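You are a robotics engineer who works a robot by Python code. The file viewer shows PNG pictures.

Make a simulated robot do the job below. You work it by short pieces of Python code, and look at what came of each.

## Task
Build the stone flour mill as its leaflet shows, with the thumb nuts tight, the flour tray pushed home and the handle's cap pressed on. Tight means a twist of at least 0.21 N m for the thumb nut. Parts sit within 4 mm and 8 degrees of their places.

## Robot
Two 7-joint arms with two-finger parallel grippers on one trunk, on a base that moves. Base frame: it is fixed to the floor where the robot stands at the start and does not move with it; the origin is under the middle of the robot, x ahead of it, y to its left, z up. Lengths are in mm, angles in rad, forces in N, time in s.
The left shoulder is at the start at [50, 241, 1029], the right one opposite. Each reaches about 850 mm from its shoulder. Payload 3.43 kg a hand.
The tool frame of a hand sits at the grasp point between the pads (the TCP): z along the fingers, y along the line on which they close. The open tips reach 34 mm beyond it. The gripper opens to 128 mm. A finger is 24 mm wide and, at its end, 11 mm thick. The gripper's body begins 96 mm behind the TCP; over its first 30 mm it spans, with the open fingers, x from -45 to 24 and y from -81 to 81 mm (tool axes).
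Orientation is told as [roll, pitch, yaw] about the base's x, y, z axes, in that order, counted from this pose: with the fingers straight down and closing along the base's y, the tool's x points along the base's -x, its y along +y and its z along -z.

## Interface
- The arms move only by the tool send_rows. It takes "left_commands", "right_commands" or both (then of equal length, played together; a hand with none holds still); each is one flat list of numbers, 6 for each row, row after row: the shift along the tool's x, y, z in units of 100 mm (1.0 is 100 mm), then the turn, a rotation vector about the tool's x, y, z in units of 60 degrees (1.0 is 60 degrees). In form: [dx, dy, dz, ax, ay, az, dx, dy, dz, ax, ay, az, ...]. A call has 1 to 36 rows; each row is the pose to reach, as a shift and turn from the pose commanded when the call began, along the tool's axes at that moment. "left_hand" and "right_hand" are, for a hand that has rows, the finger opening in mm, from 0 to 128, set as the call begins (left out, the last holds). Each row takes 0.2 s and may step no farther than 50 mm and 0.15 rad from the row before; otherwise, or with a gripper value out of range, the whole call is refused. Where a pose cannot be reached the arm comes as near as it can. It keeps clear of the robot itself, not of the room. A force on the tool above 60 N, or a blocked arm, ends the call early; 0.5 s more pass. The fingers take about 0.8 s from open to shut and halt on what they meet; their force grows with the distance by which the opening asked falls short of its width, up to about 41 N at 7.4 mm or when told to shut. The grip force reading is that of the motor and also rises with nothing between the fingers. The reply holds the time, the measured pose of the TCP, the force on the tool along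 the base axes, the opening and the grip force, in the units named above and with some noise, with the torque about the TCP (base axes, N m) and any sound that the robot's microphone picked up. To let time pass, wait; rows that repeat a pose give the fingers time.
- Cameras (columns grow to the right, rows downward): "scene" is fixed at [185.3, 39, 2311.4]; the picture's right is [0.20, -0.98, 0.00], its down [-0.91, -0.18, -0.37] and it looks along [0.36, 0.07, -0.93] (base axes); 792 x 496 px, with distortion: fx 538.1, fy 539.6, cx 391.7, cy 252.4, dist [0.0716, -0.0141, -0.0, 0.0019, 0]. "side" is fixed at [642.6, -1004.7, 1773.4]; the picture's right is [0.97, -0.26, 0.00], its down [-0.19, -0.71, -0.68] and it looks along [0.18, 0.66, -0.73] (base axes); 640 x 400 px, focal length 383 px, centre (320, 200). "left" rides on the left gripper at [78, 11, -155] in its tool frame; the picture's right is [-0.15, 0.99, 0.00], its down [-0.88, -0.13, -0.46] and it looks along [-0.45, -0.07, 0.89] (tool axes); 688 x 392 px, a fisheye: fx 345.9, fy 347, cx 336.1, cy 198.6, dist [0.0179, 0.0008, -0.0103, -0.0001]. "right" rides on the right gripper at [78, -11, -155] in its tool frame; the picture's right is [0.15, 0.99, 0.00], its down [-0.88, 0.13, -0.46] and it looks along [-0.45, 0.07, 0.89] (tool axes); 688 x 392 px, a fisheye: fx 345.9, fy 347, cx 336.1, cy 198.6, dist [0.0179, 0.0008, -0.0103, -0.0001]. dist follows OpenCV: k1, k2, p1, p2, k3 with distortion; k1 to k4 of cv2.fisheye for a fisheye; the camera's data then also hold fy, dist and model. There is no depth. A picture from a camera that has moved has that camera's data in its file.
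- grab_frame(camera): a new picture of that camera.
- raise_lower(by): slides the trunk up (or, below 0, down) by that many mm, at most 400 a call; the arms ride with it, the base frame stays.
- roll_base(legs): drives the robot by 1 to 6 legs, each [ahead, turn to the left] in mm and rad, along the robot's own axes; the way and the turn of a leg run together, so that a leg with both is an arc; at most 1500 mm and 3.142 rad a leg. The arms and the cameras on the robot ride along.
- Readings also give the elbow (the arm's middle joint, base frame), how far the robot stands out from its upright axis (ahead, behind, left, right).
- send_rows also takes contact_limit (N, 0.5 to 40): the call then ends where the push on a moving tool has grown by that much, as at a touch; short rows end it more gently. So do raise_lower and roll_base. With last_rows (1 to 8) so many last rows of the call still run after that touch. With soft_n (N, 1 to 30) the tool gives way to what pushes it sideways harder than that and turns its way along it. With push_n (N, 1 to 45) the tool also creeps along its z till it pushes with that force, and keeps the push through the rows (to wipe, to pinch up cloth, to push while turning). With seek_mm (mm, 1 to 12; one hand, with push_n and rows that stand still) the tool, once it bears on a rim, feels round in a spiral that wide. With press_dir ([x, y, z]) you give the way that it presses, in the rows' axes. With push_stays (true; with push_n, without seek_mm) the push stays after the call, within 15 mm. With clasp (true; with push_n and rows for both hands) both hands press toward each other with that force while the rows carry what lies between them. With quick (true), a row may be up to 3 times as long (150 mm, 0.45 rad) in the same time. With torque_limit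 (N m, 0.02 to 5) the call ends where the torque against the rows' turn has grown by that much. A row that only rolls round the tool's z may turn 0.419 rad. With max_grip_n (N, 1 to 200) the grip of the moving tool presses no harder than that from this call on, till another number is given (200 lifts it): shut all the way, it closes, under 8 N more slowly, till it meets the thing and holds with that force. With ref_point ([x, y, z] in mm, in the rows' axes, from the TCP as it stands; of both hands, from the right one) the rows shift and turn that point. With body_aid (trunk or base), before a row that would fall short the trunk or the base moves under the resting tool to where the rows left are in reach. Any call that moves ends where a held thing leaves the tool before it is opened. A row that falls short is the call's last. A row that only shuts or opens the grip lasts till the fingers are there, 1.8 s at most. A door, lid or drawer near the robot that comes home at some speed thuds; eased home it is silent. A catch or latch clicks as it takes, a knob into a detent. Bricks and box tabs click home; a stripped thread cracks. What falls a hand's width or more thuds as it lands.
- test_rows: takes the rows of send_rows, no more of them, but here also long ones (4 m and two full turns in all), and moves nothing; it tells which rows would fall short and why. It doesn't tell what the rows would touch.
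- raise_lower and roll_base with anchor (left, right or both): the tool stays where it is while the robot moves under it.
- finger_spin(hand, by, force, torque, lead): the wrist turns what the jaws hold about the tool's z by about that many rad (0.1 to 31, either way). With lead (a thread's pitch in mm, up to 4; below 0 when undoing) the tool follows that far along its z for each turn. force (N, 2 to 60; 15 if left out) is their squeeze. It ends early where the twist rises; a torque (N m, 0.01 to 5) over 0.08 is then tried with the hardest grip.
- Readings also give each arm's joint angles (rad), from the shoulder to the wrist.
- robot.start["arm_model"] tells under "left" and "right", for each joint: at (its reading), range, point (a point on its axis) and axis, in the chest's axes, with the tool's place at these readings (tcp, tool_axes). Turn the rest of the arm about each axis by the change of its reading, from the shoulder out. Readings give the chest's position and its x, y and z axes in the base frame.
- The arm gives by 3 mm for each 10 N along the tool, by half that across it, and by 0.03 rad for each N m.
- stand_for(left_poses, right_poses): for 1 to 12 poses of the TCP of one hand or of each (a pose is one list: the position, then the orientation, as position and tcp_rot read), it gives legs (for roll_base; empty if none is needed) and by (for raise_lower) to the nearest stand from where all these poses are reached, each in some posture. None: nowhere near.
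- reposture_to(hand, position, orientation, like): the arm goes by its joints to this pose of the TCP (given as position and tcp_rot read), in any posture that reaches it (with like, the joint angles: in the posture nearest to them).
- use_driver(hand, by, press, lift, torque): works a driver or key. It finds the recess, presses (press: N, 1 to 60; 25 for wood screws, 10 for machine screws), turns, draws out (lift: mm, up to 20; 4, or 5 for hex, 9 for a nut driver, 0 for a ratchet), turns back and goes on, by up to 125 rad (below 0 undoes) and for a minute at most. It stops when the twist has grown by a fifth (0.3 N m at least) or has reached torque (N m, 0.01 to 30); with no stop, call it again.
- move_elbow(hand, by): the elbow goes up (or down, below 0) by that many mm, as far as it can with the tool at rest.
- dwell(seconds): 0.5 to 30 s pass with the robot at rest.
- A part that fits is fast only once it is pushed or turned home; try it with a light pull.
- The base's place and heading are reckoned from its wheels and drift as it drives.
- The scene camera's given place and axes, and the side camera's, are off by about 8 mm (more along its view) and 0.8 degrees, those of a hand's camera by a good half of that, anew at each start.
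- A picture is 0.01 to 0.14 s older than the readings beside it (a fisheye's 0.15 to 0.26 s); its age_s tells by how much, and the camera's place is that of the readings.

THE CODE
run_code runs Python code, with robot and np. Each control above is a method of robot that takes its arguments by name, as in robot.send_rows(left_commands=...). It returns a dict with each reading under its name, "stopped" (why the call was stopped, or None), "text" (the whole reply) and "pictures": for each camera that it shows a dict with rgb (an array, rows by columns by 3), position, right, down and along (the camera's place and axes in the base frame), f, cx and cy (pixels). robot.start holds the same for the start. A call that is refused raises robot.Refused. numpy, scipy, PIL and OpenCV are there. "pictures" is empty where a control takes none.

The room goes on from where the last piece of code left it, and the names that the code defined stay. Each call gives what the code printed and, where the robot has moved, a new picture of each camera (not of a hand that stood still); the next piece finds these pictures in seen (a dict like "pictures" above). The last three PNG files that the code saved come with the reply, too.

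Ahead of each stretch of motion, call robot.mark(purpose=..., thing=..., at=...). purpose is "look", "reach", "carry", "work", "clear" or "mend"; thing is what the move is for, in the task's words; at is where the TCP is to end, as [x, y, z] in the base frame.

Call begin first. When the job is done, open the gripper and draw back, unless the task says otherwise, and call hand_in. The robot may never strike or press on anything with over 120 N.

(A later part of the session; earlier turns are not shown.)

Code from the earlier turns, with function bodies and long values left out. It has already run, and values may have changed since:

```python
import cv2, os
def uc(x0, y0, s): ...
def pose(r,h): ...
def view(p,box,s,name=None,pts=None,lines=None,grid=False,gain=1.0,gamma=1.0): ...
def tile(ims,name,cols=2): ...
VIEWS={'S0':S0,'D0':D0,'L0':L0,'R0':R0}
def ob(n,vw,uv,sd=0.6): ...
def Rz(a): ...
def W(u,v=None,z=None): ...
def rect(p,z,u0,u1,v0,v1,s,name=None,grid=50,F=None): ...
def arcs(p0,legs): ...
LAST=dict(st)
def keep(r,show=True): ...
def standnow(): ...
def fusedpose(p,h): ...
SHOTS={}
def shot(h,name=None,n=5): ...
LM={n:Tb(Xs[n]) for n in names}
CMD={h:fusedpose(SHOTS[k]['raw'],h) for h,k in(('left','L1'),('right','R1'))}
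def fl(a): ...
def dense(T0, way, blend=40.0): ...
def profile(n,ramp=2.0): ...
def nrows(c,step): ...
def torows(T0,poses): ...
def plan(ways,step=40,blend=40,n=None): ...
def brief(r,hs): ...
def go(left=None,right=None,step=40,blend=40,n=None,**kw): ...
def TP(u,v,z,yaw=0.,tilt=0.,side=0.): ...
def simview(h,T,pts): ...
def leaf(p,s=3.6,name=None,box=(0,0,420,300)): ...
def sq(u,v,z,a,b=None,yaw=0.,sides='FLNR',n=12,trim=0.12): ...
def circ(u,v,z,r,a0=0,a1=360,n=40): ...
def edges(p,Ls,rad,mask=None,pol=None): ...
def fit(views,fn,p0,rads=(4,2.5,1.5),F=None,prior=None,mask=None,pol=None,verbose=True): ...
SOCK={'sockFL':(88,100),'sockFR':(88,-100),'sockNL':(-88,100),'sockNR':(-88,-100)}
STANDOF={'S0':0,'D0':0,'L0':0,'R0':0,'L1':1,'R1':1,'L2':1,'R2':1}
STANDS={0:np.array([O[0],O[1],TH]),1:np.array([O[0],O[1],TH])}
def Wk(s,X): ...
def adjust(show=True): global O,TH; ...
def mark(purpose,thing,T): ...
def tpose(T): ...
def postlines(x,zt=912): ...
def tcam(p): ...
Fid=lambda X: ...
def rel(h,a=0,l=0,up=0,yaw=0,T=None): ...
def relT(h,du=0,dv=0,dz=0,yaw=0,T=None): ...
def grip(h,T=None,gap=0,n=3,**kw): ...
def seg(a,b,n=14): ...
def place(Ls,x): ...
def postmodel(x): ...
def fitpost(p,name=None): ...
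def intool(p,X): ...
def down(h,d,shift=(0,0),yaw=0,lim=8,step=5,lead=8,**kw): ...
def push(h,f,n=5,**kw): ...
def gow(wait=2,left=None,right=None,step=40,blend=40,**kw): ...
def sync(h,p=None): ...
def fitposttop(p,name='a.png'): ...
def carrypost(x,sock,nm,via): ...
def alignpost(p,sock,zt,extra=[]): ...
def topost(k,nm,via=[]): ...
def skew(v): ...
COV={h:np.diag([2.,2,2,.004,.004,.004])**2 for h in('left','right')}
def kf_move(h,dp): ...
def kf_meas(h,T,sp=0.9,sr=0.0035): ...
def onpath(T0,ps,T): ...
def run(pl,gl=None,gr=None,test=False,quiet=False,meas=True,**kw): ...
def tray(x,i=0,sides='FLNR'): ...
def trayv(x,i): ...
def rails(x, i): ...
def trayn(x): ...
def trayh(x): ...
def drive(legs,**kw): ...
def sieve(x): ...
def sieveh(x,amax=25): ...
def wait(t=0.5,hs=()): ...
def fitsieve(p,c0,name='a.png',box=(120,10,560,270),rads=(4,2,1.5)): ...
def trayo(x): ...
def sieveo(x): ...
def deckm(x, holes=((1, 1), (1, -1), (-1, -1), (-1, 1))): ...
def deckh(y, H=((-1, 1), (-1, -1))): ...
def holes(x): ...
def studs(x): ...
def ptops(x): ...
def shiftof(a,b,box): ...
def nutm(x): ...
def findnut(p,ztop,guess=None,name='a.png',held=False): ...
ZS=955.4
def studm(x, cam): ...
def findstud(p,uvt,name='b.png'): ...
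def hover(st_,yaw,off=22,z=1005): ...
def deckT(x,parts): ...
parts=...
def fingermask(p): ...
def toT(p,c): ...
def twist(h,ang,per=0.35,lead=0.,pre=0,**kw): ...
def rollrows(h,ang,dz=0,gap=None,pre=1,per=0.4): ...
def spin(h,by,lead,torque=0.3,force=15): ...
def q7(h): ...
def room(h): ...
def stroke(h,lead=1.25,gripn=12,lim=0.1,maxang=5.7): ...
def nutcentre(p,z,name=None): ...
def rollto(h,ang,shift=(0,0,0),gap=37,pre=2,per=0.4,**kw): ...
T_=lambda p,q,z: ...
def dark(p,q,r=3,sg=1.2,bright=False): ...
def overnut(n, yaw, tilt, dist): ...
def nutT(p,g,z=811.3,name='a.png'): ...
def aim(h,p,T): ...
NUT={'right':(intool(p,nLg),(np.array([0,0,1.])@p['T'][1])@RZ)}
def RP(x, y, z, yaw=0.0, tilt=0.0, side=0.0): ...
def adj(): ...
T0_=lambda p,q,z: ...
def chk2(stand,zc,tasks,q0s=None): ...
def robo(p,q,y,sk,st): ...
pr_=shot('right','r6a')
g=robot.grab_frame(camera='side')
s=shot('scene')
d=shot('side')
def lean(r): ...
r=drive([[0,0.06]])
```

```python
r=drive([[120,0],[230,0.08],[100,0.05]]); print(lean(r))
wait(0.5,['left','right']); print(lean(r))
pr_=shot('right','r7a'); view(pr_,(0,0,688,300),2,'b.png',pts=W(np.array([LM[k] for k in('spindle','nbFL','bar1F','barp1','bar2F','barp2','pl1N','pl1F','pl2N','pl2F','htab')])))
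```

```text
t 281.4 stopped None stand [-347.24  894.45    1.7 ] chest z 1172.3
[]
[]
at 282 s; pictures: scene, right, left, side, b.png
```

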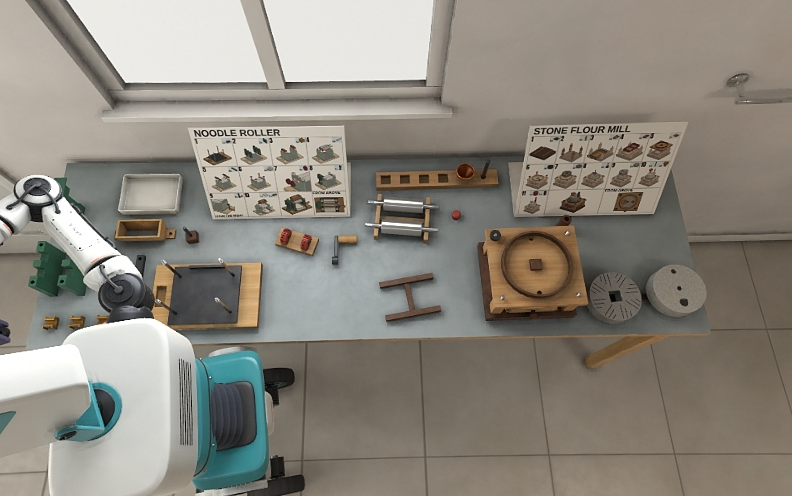

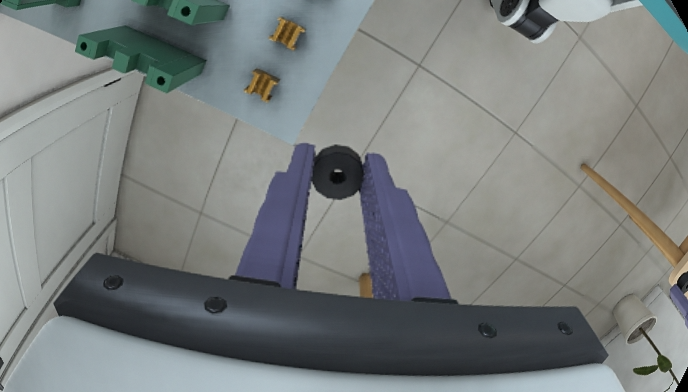

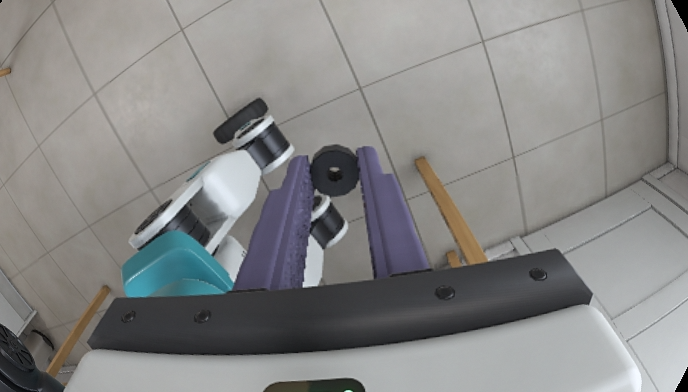

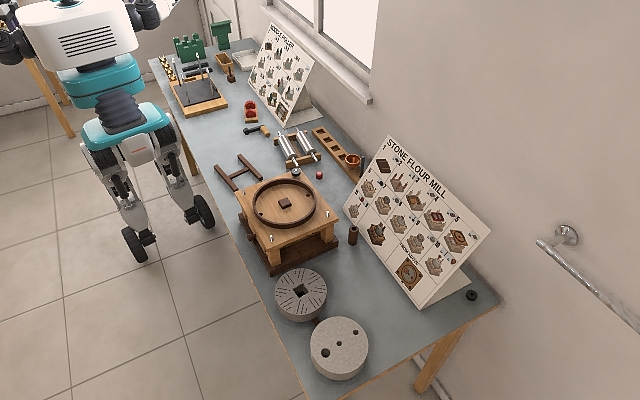

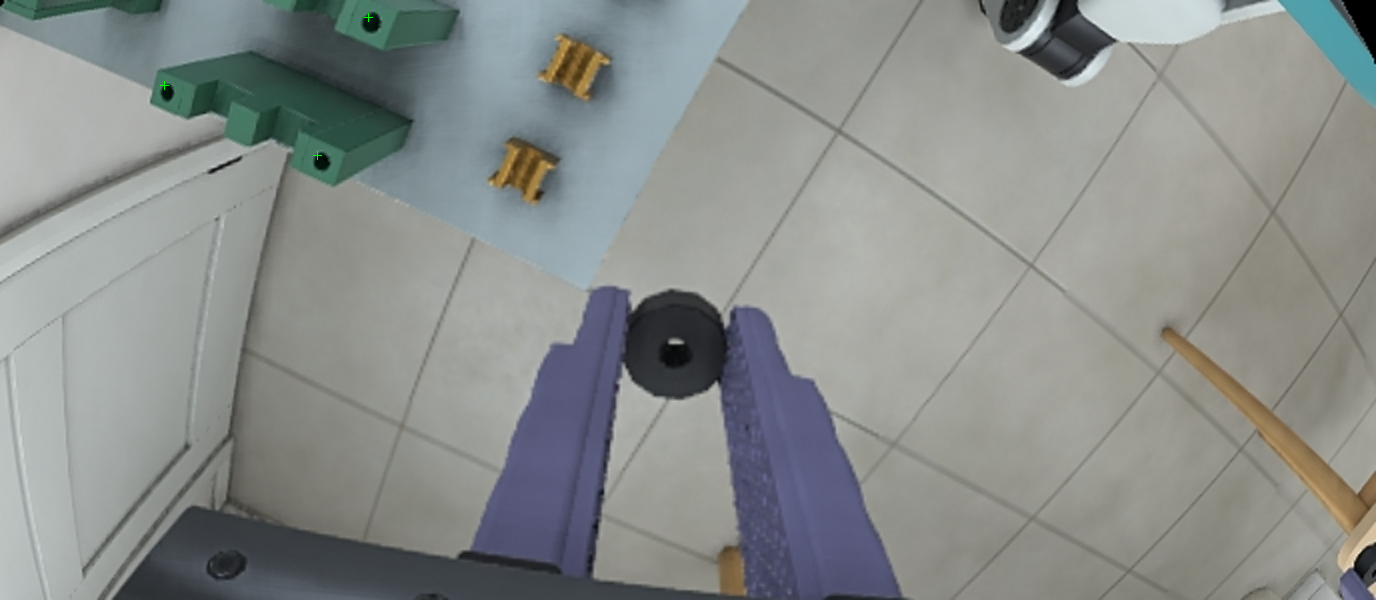

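```python
mark('carry','thumb nuts',TP(-88,100,1005))
st=standnow(); tgt=np.array([-385,-190.]); a=1.44; hf=0.33
L_=np.linalg.solve(np.array([[np.cos(a),np.cos(hf)],[np.sin(a),np.sin(hf)]]),tgt-st[:2])
legs=[[0,float(a-st[2])],[float(L_[0]),0],[0,float(hf-a)]]; print(legs,L_)
r=drive(legs); print(lean(r))
pl_=shot('left','l8a'); pr_=shot('right','r8a')
pts=W(np.array([[a*88,b*100,ZS] for a in(1,-1) for b in(1,-1)]+[LM[k] for k in('bed','run c','run s','run b','grip','cap','leafBL','leafBR','baseNL','baseNR','baseFR','baseFL')]))
view(pl_,(0,0,688,300),2,'a.png',pts=pts); view(pr_,(0,0,688,300),2,'b.png',pts=pts)
```

```text
[[0, -0.26010394391075486], [-1132.2391054117327, 0], [0, -1.1099999999999999]] [-1132.24   116.26]
t 291.6 stopped None stand [-534.27 -262.36    0.3 ] chest z 1172.3
[]
at 292 s; pictures: scene, right, left, side, a.png, b.png
```

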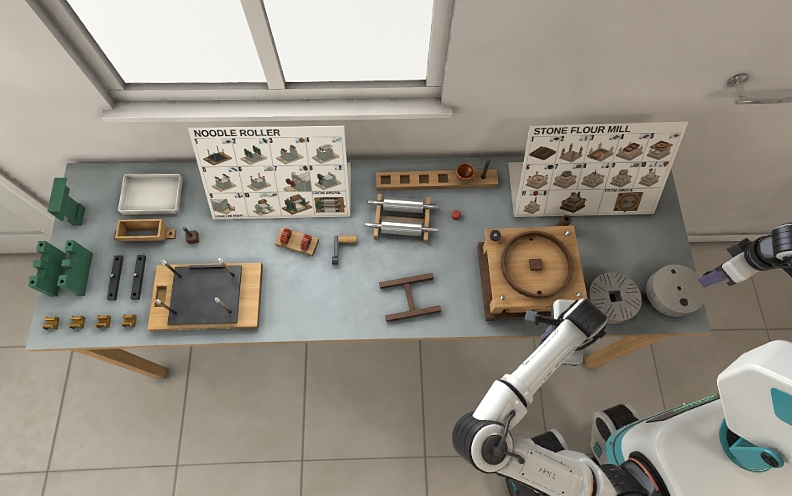

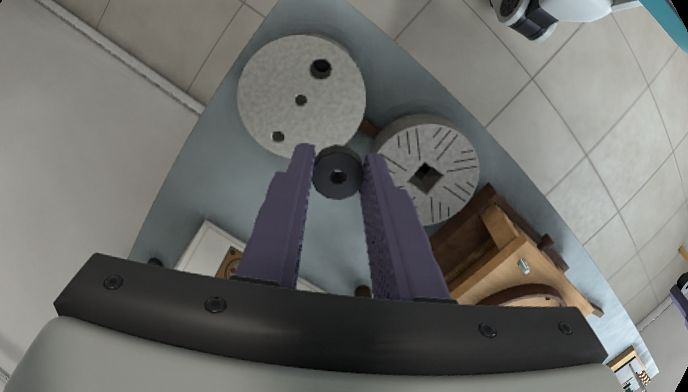

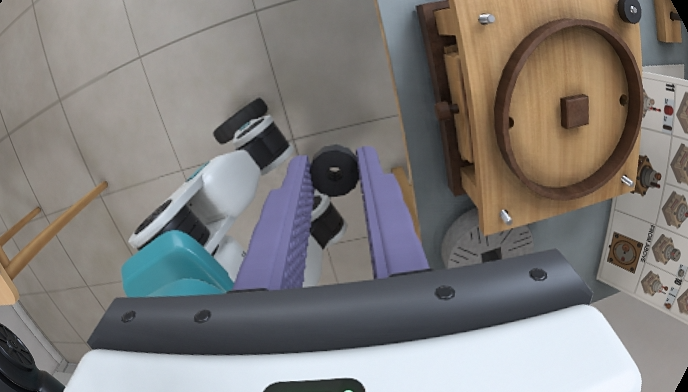

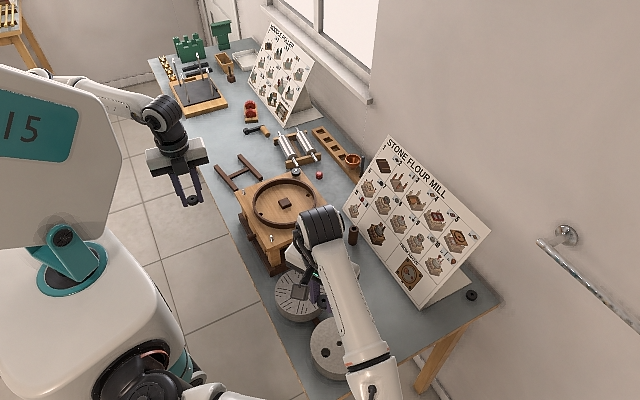

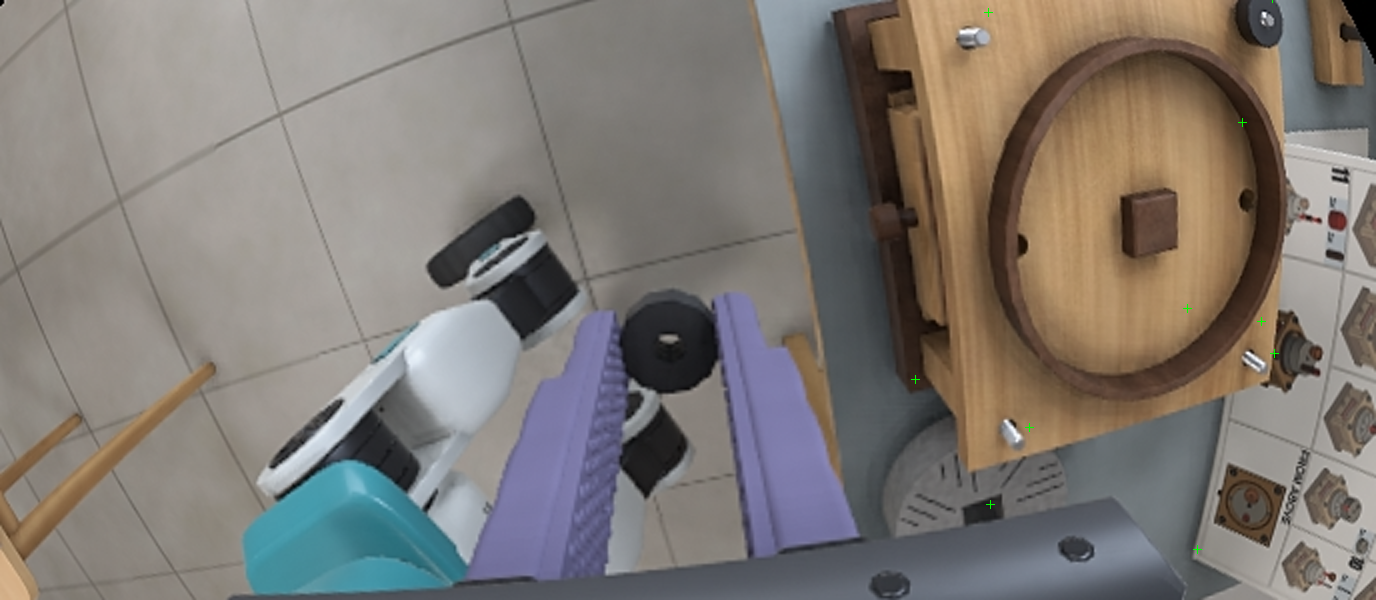

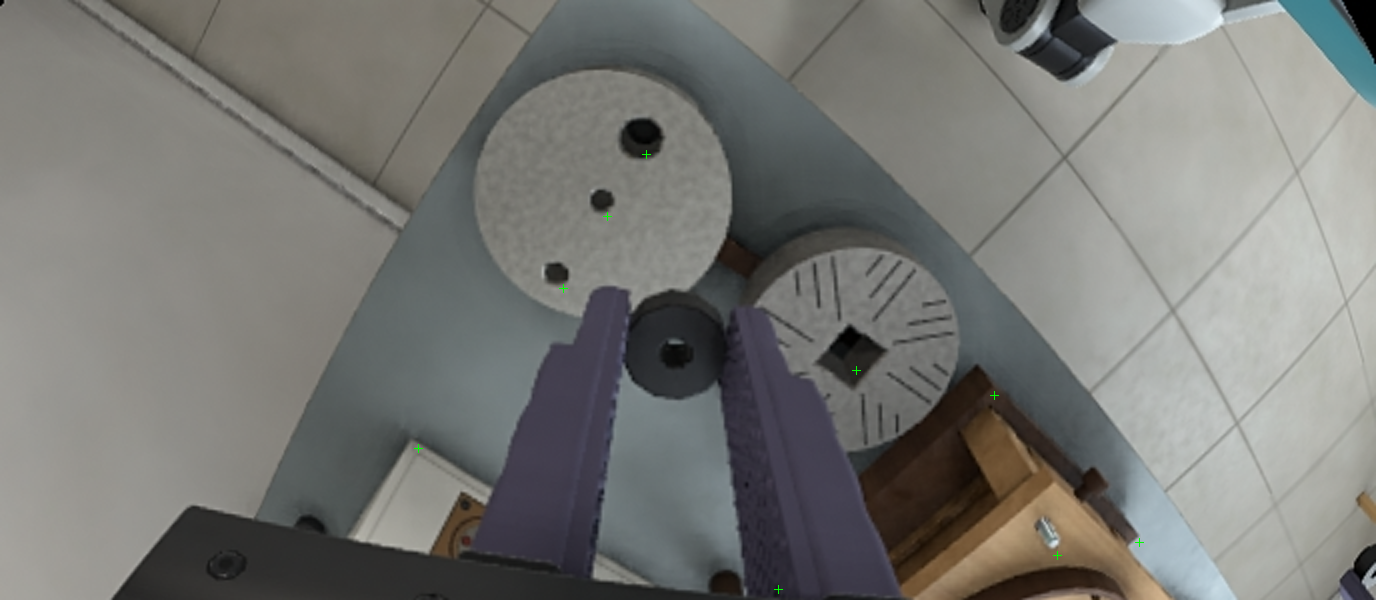

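```python
A=uc(0,0,2); STANDS[8]=STANDS[5].copy()
for v,q in(('l8a',pl_),('r8a',pr_)): VIEWS[v]=q; STANDOF[v]=8
for n,q in {'studNL':(981,37),'studNR':(1016,440),'studFR':(1260,366),'studFL':(1268,18),'baseNR':(908,391),'baseNL':(833,12),'leafBR':(1195,556)}.items(): ob(n,'l8a',A(*q),0.8)
for n,q in {'run b':(642,138),'run c':(602,200),'run s':(556,273),'bed':(852,356),'baseNR':(987,378),'baseNL':(1137,533),'studNR':(1052,541),'leafBR':(414,440)}.items(): ob(n,'r8a',A(*q),0.8)
for n,(a,b) in {'studNL':(-88,100),'studNR':(-88,-100),'studFR':(88,-100),'studFL':(88,100)}.items(): LM[n]=np.array([a,b,ZS])
SOCK['studNR']=(-88,-100)
adj(); print({k:LM[k].round(1) for k in('studNR','bed','run c','run s','run b')})
pts=W(np.array([[a*88,b*100,ZS] for a in(1,-1) for b in(1,-1)]+[LM[k] for k in('bed','run c','run s','run b','grip','cap','leafBL','leafBR','baseNL','baseNR','baseFR','baseFL')]))
view(VIEWS['l8a'],(400,0,688,300),3.5,'a.png',pts=pts); view(VIEWS['r8a'],(200,0,600,300),3,'b.png',pts=pts)
```

```text
rms 0.53 fing [11.58 33.5 ]
 outlier l8a baseNL [ 1.89 -3.45]
O [ 755.43 -235.79    0.  ] TH 0.3032 stand [-528.86 -252.2     0.3 ]
{'studNR': array([ -87.9, -100. ,  952.3]), 'bed': array([ -70.8, -231.7,  852.1]), 'run c': array([ -57.1, -407.9,  856.6]), 'run s': array([  -7.2, -404.3,  856.8]), 'run b': array([ -97.4, -411.2,  856.6])}
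at 292 s; pictures: a.png, b.png
```

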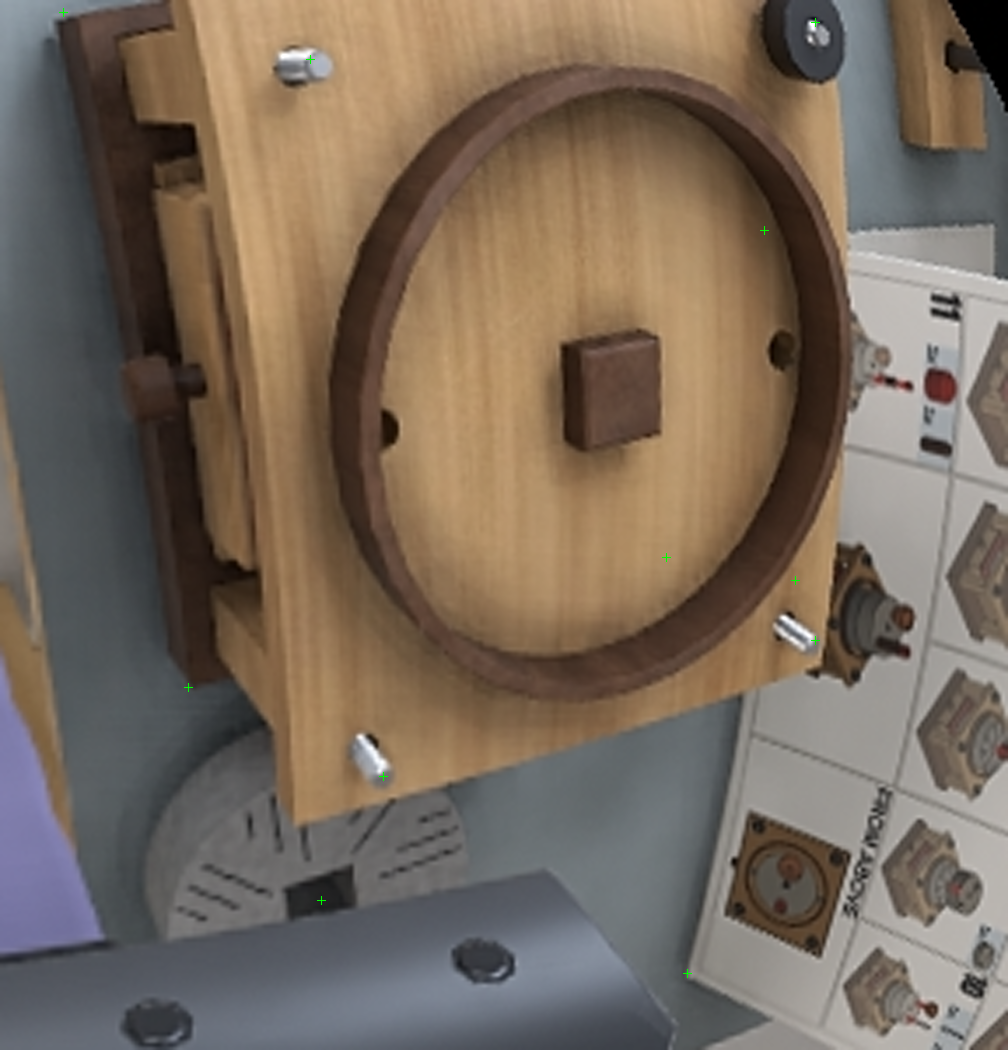

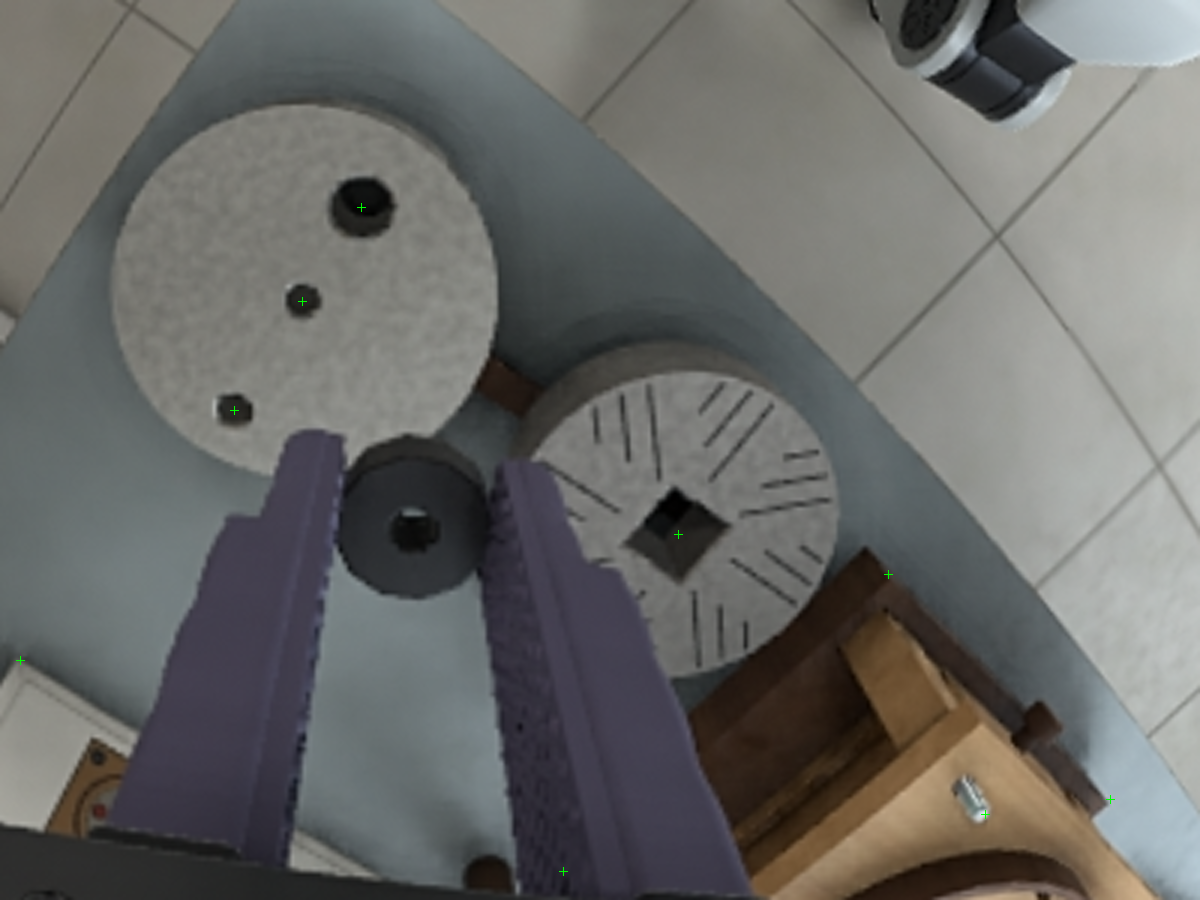

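```python
r=drive([[150,0.04]]); print(lean(r))
wait(0.5,['left','right']); pl_=shot('left','l9a'); pr_=shot('right','r9a')
view(pl_,(200,0,688,300),2.5,'a.png',pts=pts); view(pr_,(200,0,688,300),2.5,'b.png',pts=pts)
print(tpose(CMD['left']),tpose(CMD['right']))
```

```text
t 293.3 stopped None stand [-384.55 -205.56    0.33] chest z 1173.2
[]
[-106.     93.67 1076.15    0.      0.     -1.65] [  56.67 -316.41 1075.15    0.     -0.06    0.54]
at 294 s; pictures: scene, right, left, side, a.png, b.png
```

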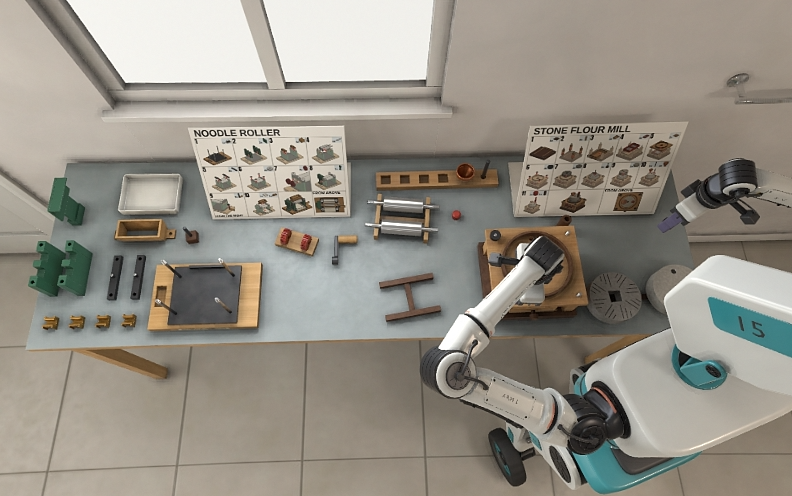

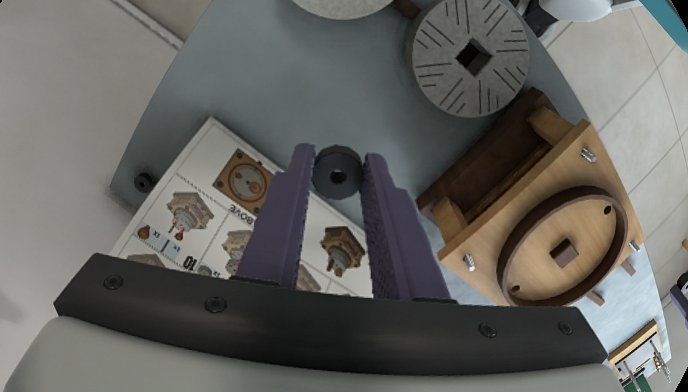

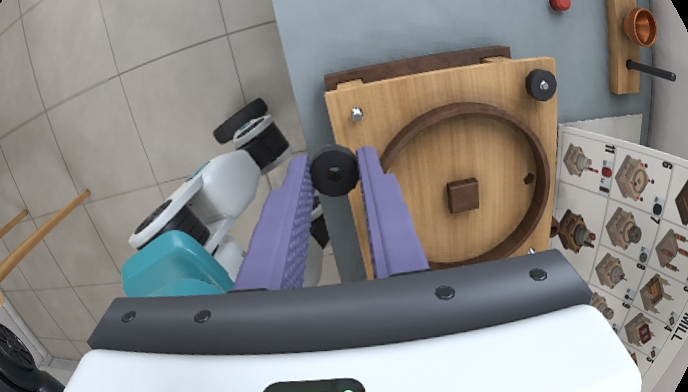

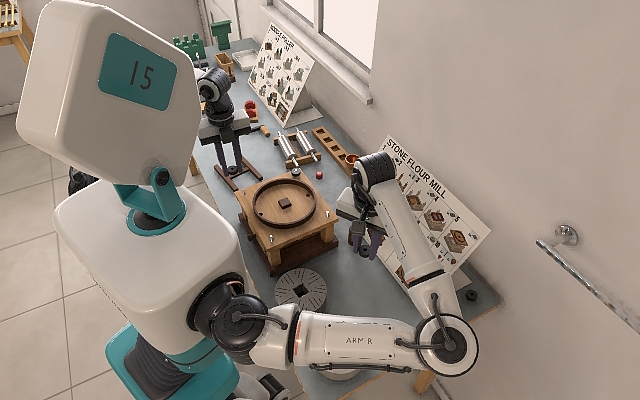

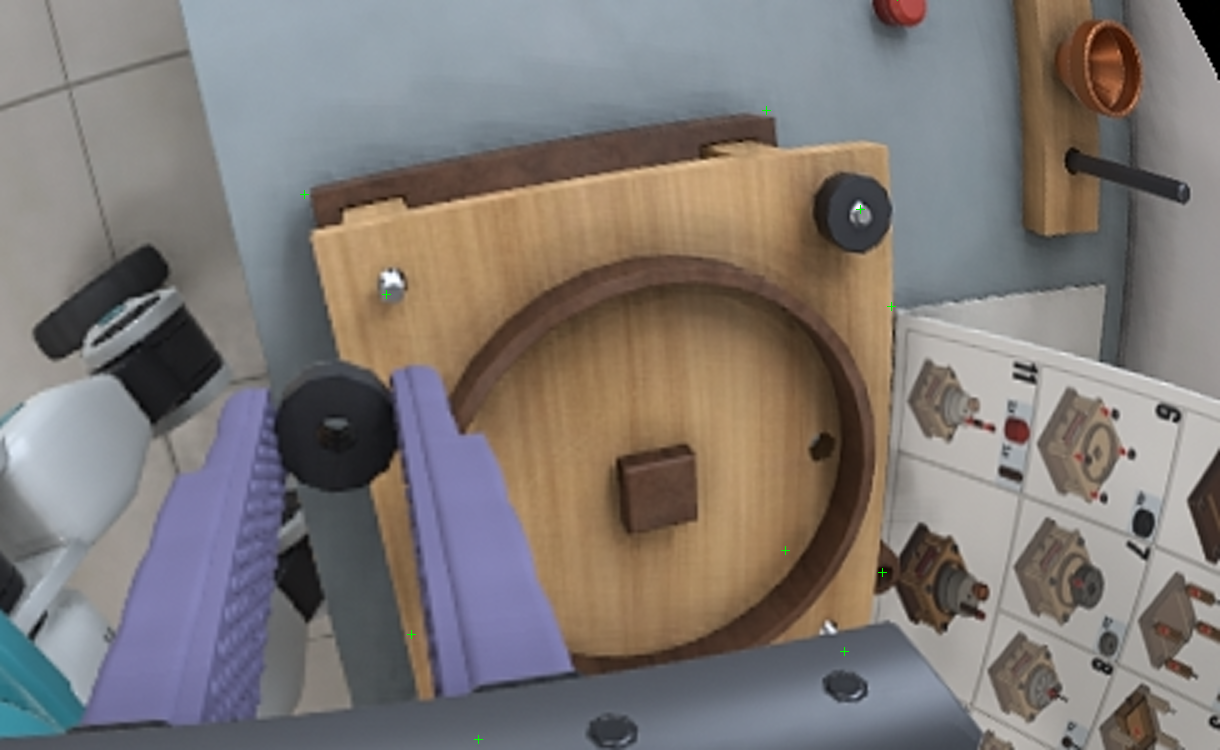

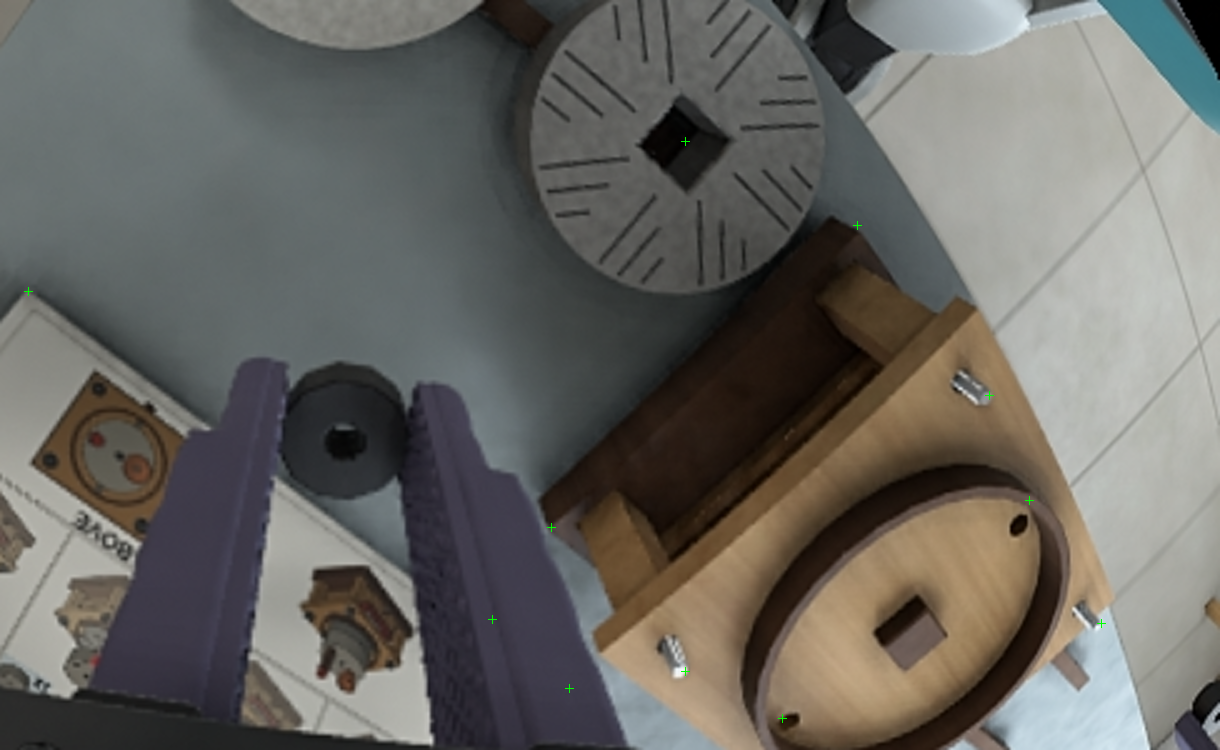

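```python
A=uc(200,0,2.5); STANDS[9]=STANDS[8].copy()
for v,q in(('l9a',pl_),('r9a',pr_)): VIEWS[v]=q; STANDOF[v]=9
for n,q in {'studNL':(393,291),'studFL':(861,214),'baseNL':(311,197),'baseFL':(773,116),'leafBL':(896,309),'pin':(1183,194),'hopper':(1112,68)}.items(): ob(n,'l9a',A(*q),0.8)
for n,q in {'bed':(684,142),'baseNR':(856,228),'baseFR':(549,527),'studNR':(984,395),'studFR':(679,672),'studNL':(1097,624),'leafBR':(27,290)}.items(): ob(n,'r9a',A(*q),0.8)
adj(); print({k:LM[k].round(1) for k in('studNR','studNL','studFL','studFR','baseNL','baseFL','baseNR','baseFR','pin','hopper')})
x=fit([VIEWS['l9a']],lambda x:deckT(x,parts),[0.6,0.3,0,0],prior=[5,5,0.03,1.5],mask=fingermask(VIEWS['l9a']))
print(q7('left'),q7('right'))
```

```text
rms 0.56 fing [11.62 33.49]
 outlier l8a baseNL [ 4.39 -1.97]
 outlier r8a baseNR [2.64 3.09]
O [ 757.7  -235.88    0.  ] TH 0.2955 stand [-384.49 -207.55    0.34]
{'studNR': array([-88. , -99.9, 952.2]), 'studNL': array([-88.2,  99.9, 954.2]), 'studFL': array([ 83.9, 100.3, 958.6]), 'studFR': array([ 88.6, -99.2, 953. ]), 'baseNL': array([-114.9,  124.3,  832.5]), 'baseFL': array([114.3, 125.4, 832.5]), 'baseNR': array([-114.7, -126.1,  832.1]), 'baseFR': array([ 114.3, -125.1,  832.6]), 'pin': array([338.8,  87. , 914.5]), 'hopper': array([339.6, 147.2, 857. ])}
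fit [-0.638, -0.049, 0.019, 1.93] med 0.20 px, used 99/158
2.321 -2.248
at 294 s; pictures: none, as the robot has not moved
```

```python
Th=hover((-88,100),-1.5); mark('carry','thumb nut to near-left stud',TP(-88,100,981))
r=go(left=[Th],step=25); wait(0.5,['left'])
p=shot('left','NL_h'); sN=findstud(p,(-88,100),'b.png'); print('stud in tool',sN, toT(p,sN))
y=nutcentre(p,-26.06,'a.png'); print('nut',y,NUT['left'],tpose(p['T']))
```

```text
t=295.6 stopped=None
 l T[ -86.3   76.1 1003.6] err[ 0.2 -2.  -1.4] rot[-5.  4. -2.] F[-1.  -0.4 -0.1] M[ 0.    0.   -0.04] gap 28.3 grip 40.4 q[ 2.1   0.76 -1.95  2.09 -1.23  1.39  2.52]
 left joints allow a turn about the tool's z of: [5.585, -0.524] | stops so far: 3
fit [-23.096, -1.202, 3.515] med 0.21 px, used 27/36
expected [-24.57  -0.31 -48.97]
stud in tool [-23.1   -1.2  -48.97] [-88.79  98.46 955.41]
nut [-0.03 -0.42 14.68] (array([  0.18,  -0.33, -26.06]), array([0., 0., 1.])) [ -85.81   75.74 1004.48   -0.     -0.     -1.5 ]
at 296 s; pictures: scene, left, side, b.png, a.png
```

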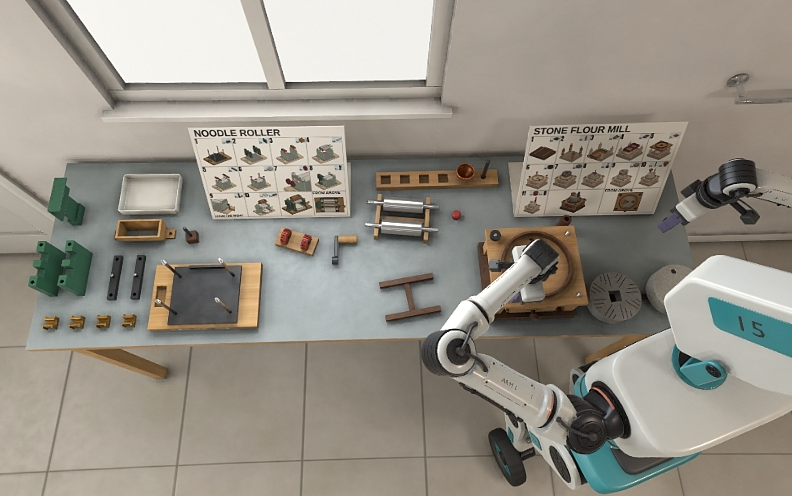

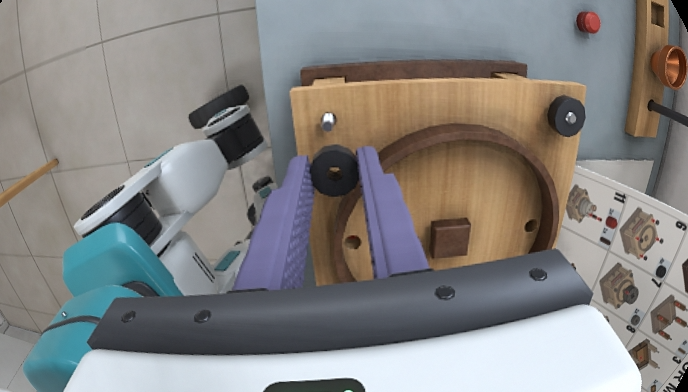

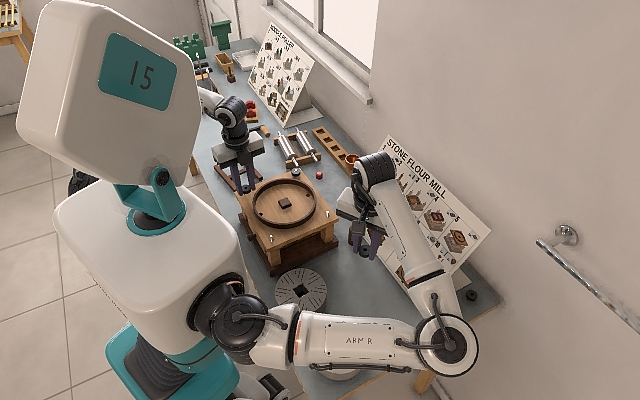

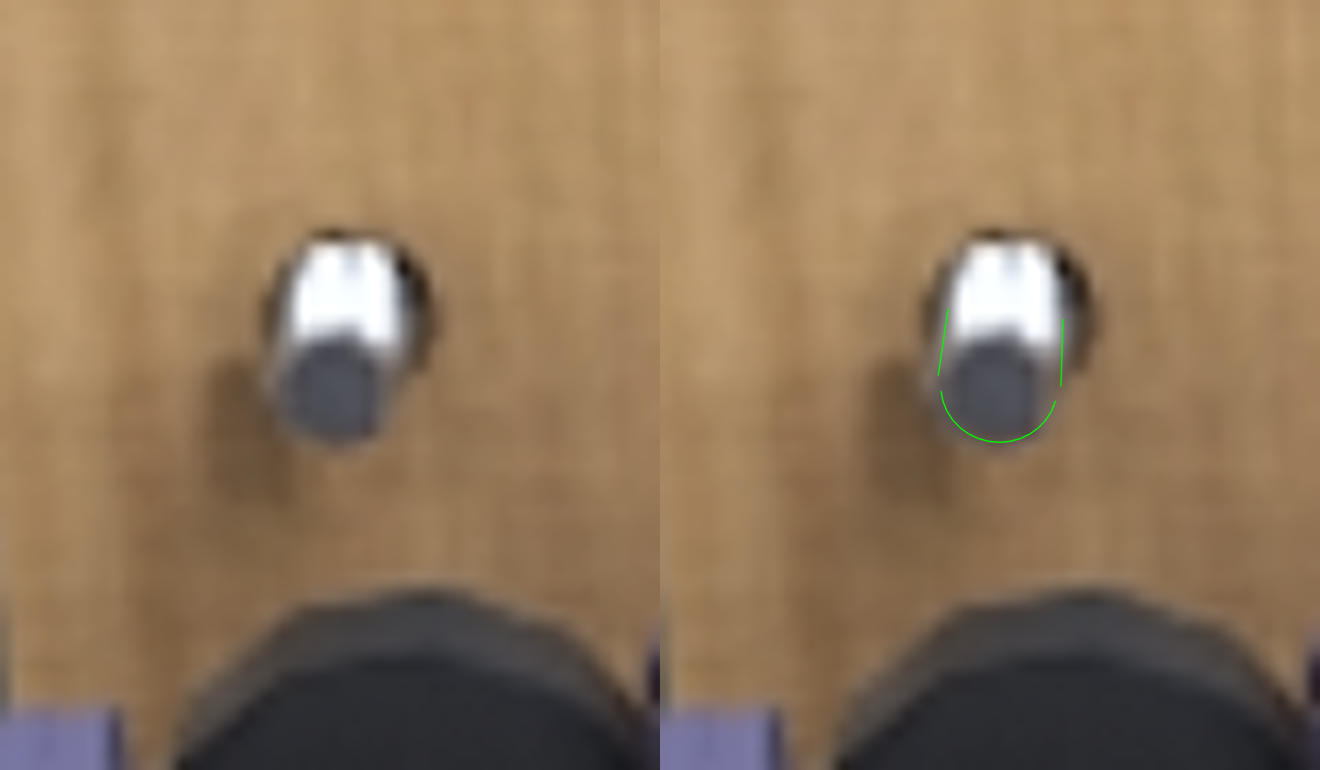

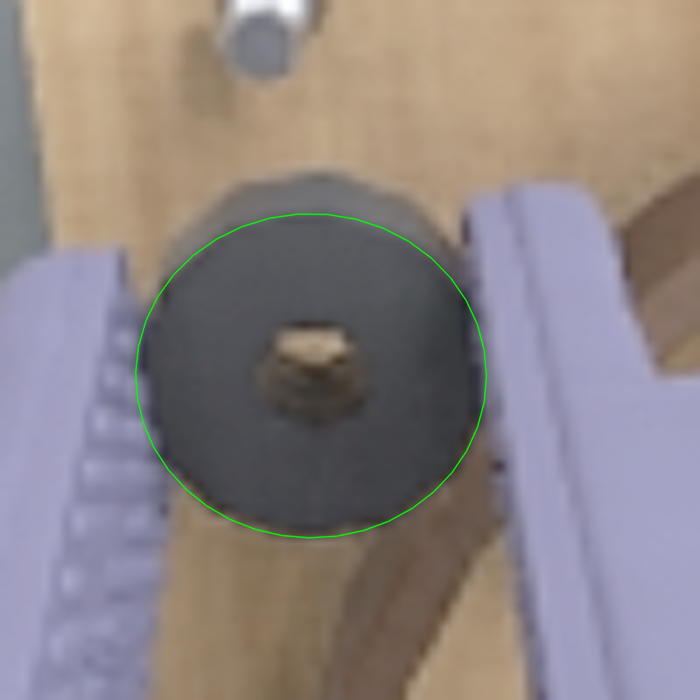

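```python
h='left'
r=go(left=[rel(h,-22.9,-1.15,-4)],step=12)
r=down(h,24,lim=4,lead=3); print(tpose(pose(r,h)))
p=shot(h,n=3); view(p,(270,110,400,230),6,'a.png',gamma=0.7)
```

```text
t=296.8 stopped=None
 l T[ -90.9  100.5 1000.6] err[-1.6  0.8  0.3] rot[4. 0. 5.] F[-0.5  0.  -0.1] M[ 0.02 -0.01 -0.02] gap 28.3 grip 40.9 q[ 2.11  0.83 -1.97  2.09 -1.26  1.41  2.47]
 left joints allow a turn about the tool's z of: [5.411, -0.524] | stops so far: 3
t=298.2 stopped=stopped in row 4 (left hand): the force on the tool changed by as much as was asked; the commanded pose now lies on the row's line, as far along as the tool got
 l T[-90.3 100.9 994.1] err[-0.8  0.9  0. ] rot[3. 0. 4.] F[0.4 0.2 0.9] M[0.03 0.01 0.01] gap 28.3 grip 41.6 q[ 2.09  0.83 -1.98  2.09 -1.28  1.4   2.48]
 left joints allow a turn about the tool's z of: [5.411, -0.524] | stops so far: 3 | stopped in row 4 (left hand): the force on the tool changed by as much as was asked; the commanded pose now lies on the row's line, as far along as the tool got
[-90.34 100.86 994.1   -0.     0.    -1.5 ]
at 298 s; pictures: scene, left, side, a.png
```

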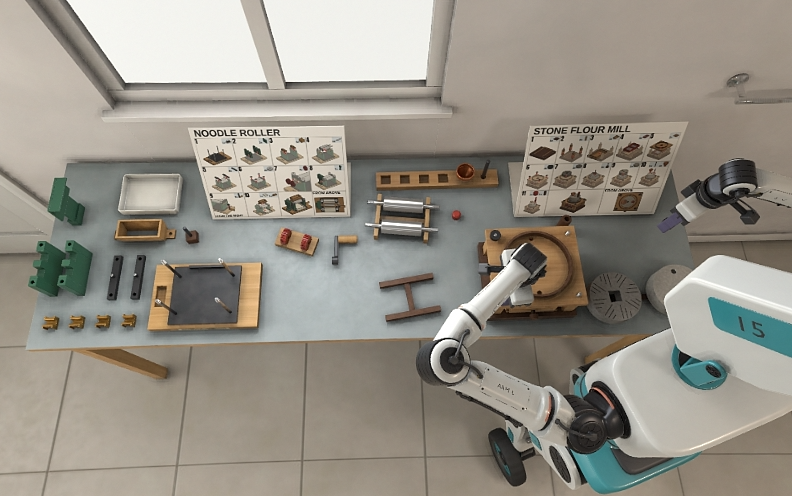

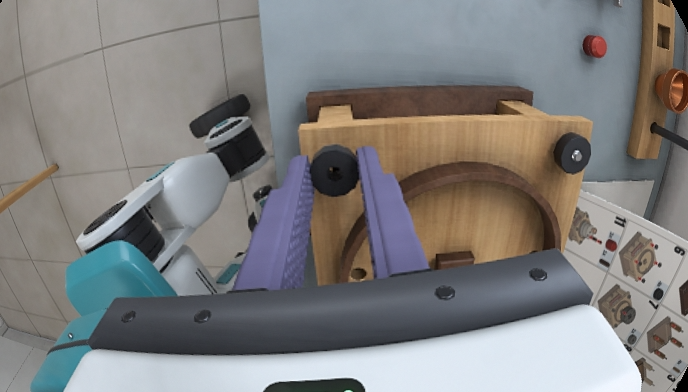

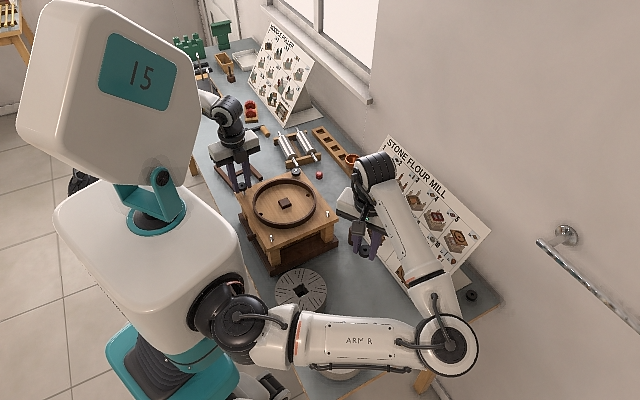

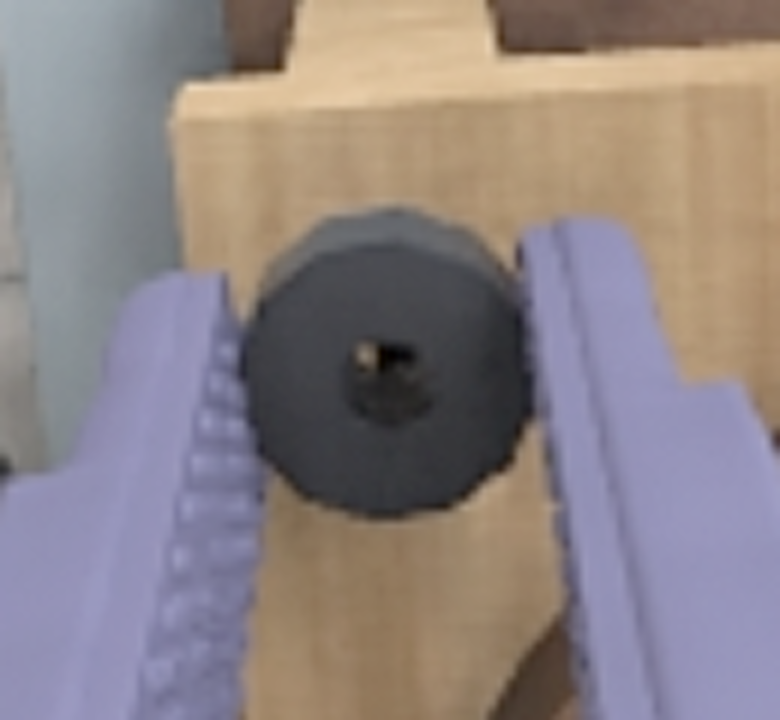

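```python
p=shot(h,'NL_t'); ph=SHOTS['NL_h']
print([ (len(l),l[0].round(),l[-1].round()) for l in parts])
def deckfit(p,x0=(0,0,0,0),name=None,extra=None):
    P_=extra or parts
    x=fit([p],lambda x:deckT(x,P_),list(x0),prior=[5,5,0.02,1.0],mask=fingermask(p))
    if name: view(p,(200,40,660,290),3,name,lines=[W(l) for l in deckT(x,P_)])
    return x
def reg(pa,pb,z,box,h):
    # true sideways shift of the table between two pictures of one hand, from the texture on the plane z
    u0,u1,v0,v1=box; sc=2
    ims=[rect(q,z,u0,u1,v0,v1,sc,grid=0).astype(np.float32).mean(2) for q in(pa,pb)]
    ms=[]
    for q in(pa,pb):
        m=dict(q); g=q['rgb'].astype(float); mm=((g[...,2]>g[...,0]-4)).astype(np.uint8); mm[255:]=1; mm=cv2.dilate(mm,np.ones((7,7))); m['rgb']=np.dstack([255*(1-mm)]*3).astype(np.uint8); ms.append(rect(m,z,u0,u1,v0,v1,sc,grid=0)[...,0]>250)
    f=lambda a:cv2.GaussianBlur(np.log(a+10),(0,0),1.2)-cv2.GaussianBlur(np.log(a+10),(0,0),8)
    M=cv2.erode((ms[0]&ms[1]).astype(np.uint8),np.ones((9,9)))
    wm=np.eye(2,3,dtype=np.float32); cc,wm=cv2.findTransformECC(f(ims[0]),f(ims[1]),wm,cv2.MOTION_TRANSLATION,(3,100,1e-6),M,1)
    return np.array([-wm[1,2],-wm[0,2]])/sc,cc,ims
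xa=deckfit(ph,name='a.png'); xb=deckfit(p,name='b.png')
st_a=toT(ph,[-22.8,-1.55,sN[2]]); c=Rz(xa[2]).T@(st_a-[xa[0],xa[1],0]); st_b=Rz(xb[2])@c+[xb[0],xb[1],0]; print(st_a,st_b,'stud in tool now',intool(p,st_b),intool(p,st_a))
```

```text
[(30, array([-20., 122., 935.]), array([ 95., 122., 935.])), (50, array([ 87., -32., 956.]), array([-71.,  59., 956.])), (50, array([ 81., -30., 956.]), array([-85.,  15., 956.])), (14, array([ 84.,   0., 935.]), array([ 84.,  -0., 935.])), (14, array([-71.,   0., 935.]), array([-71.,  -0., 935.]))]
fit [-0.582, -1.363, 0.01, 1.471] med 0.22 px, used 97/158
fit [0.418, -0.667, -0.01, -0.717] med 0.23 px, used 77/158
[-89.12  98.15 955.41] [-86.19 100.52 955.41] stud in tool now [  1.2    3.25 -38.47] [  3.35   0.16 -38.48]
at 298 s; pictures: a.png, b.png
```

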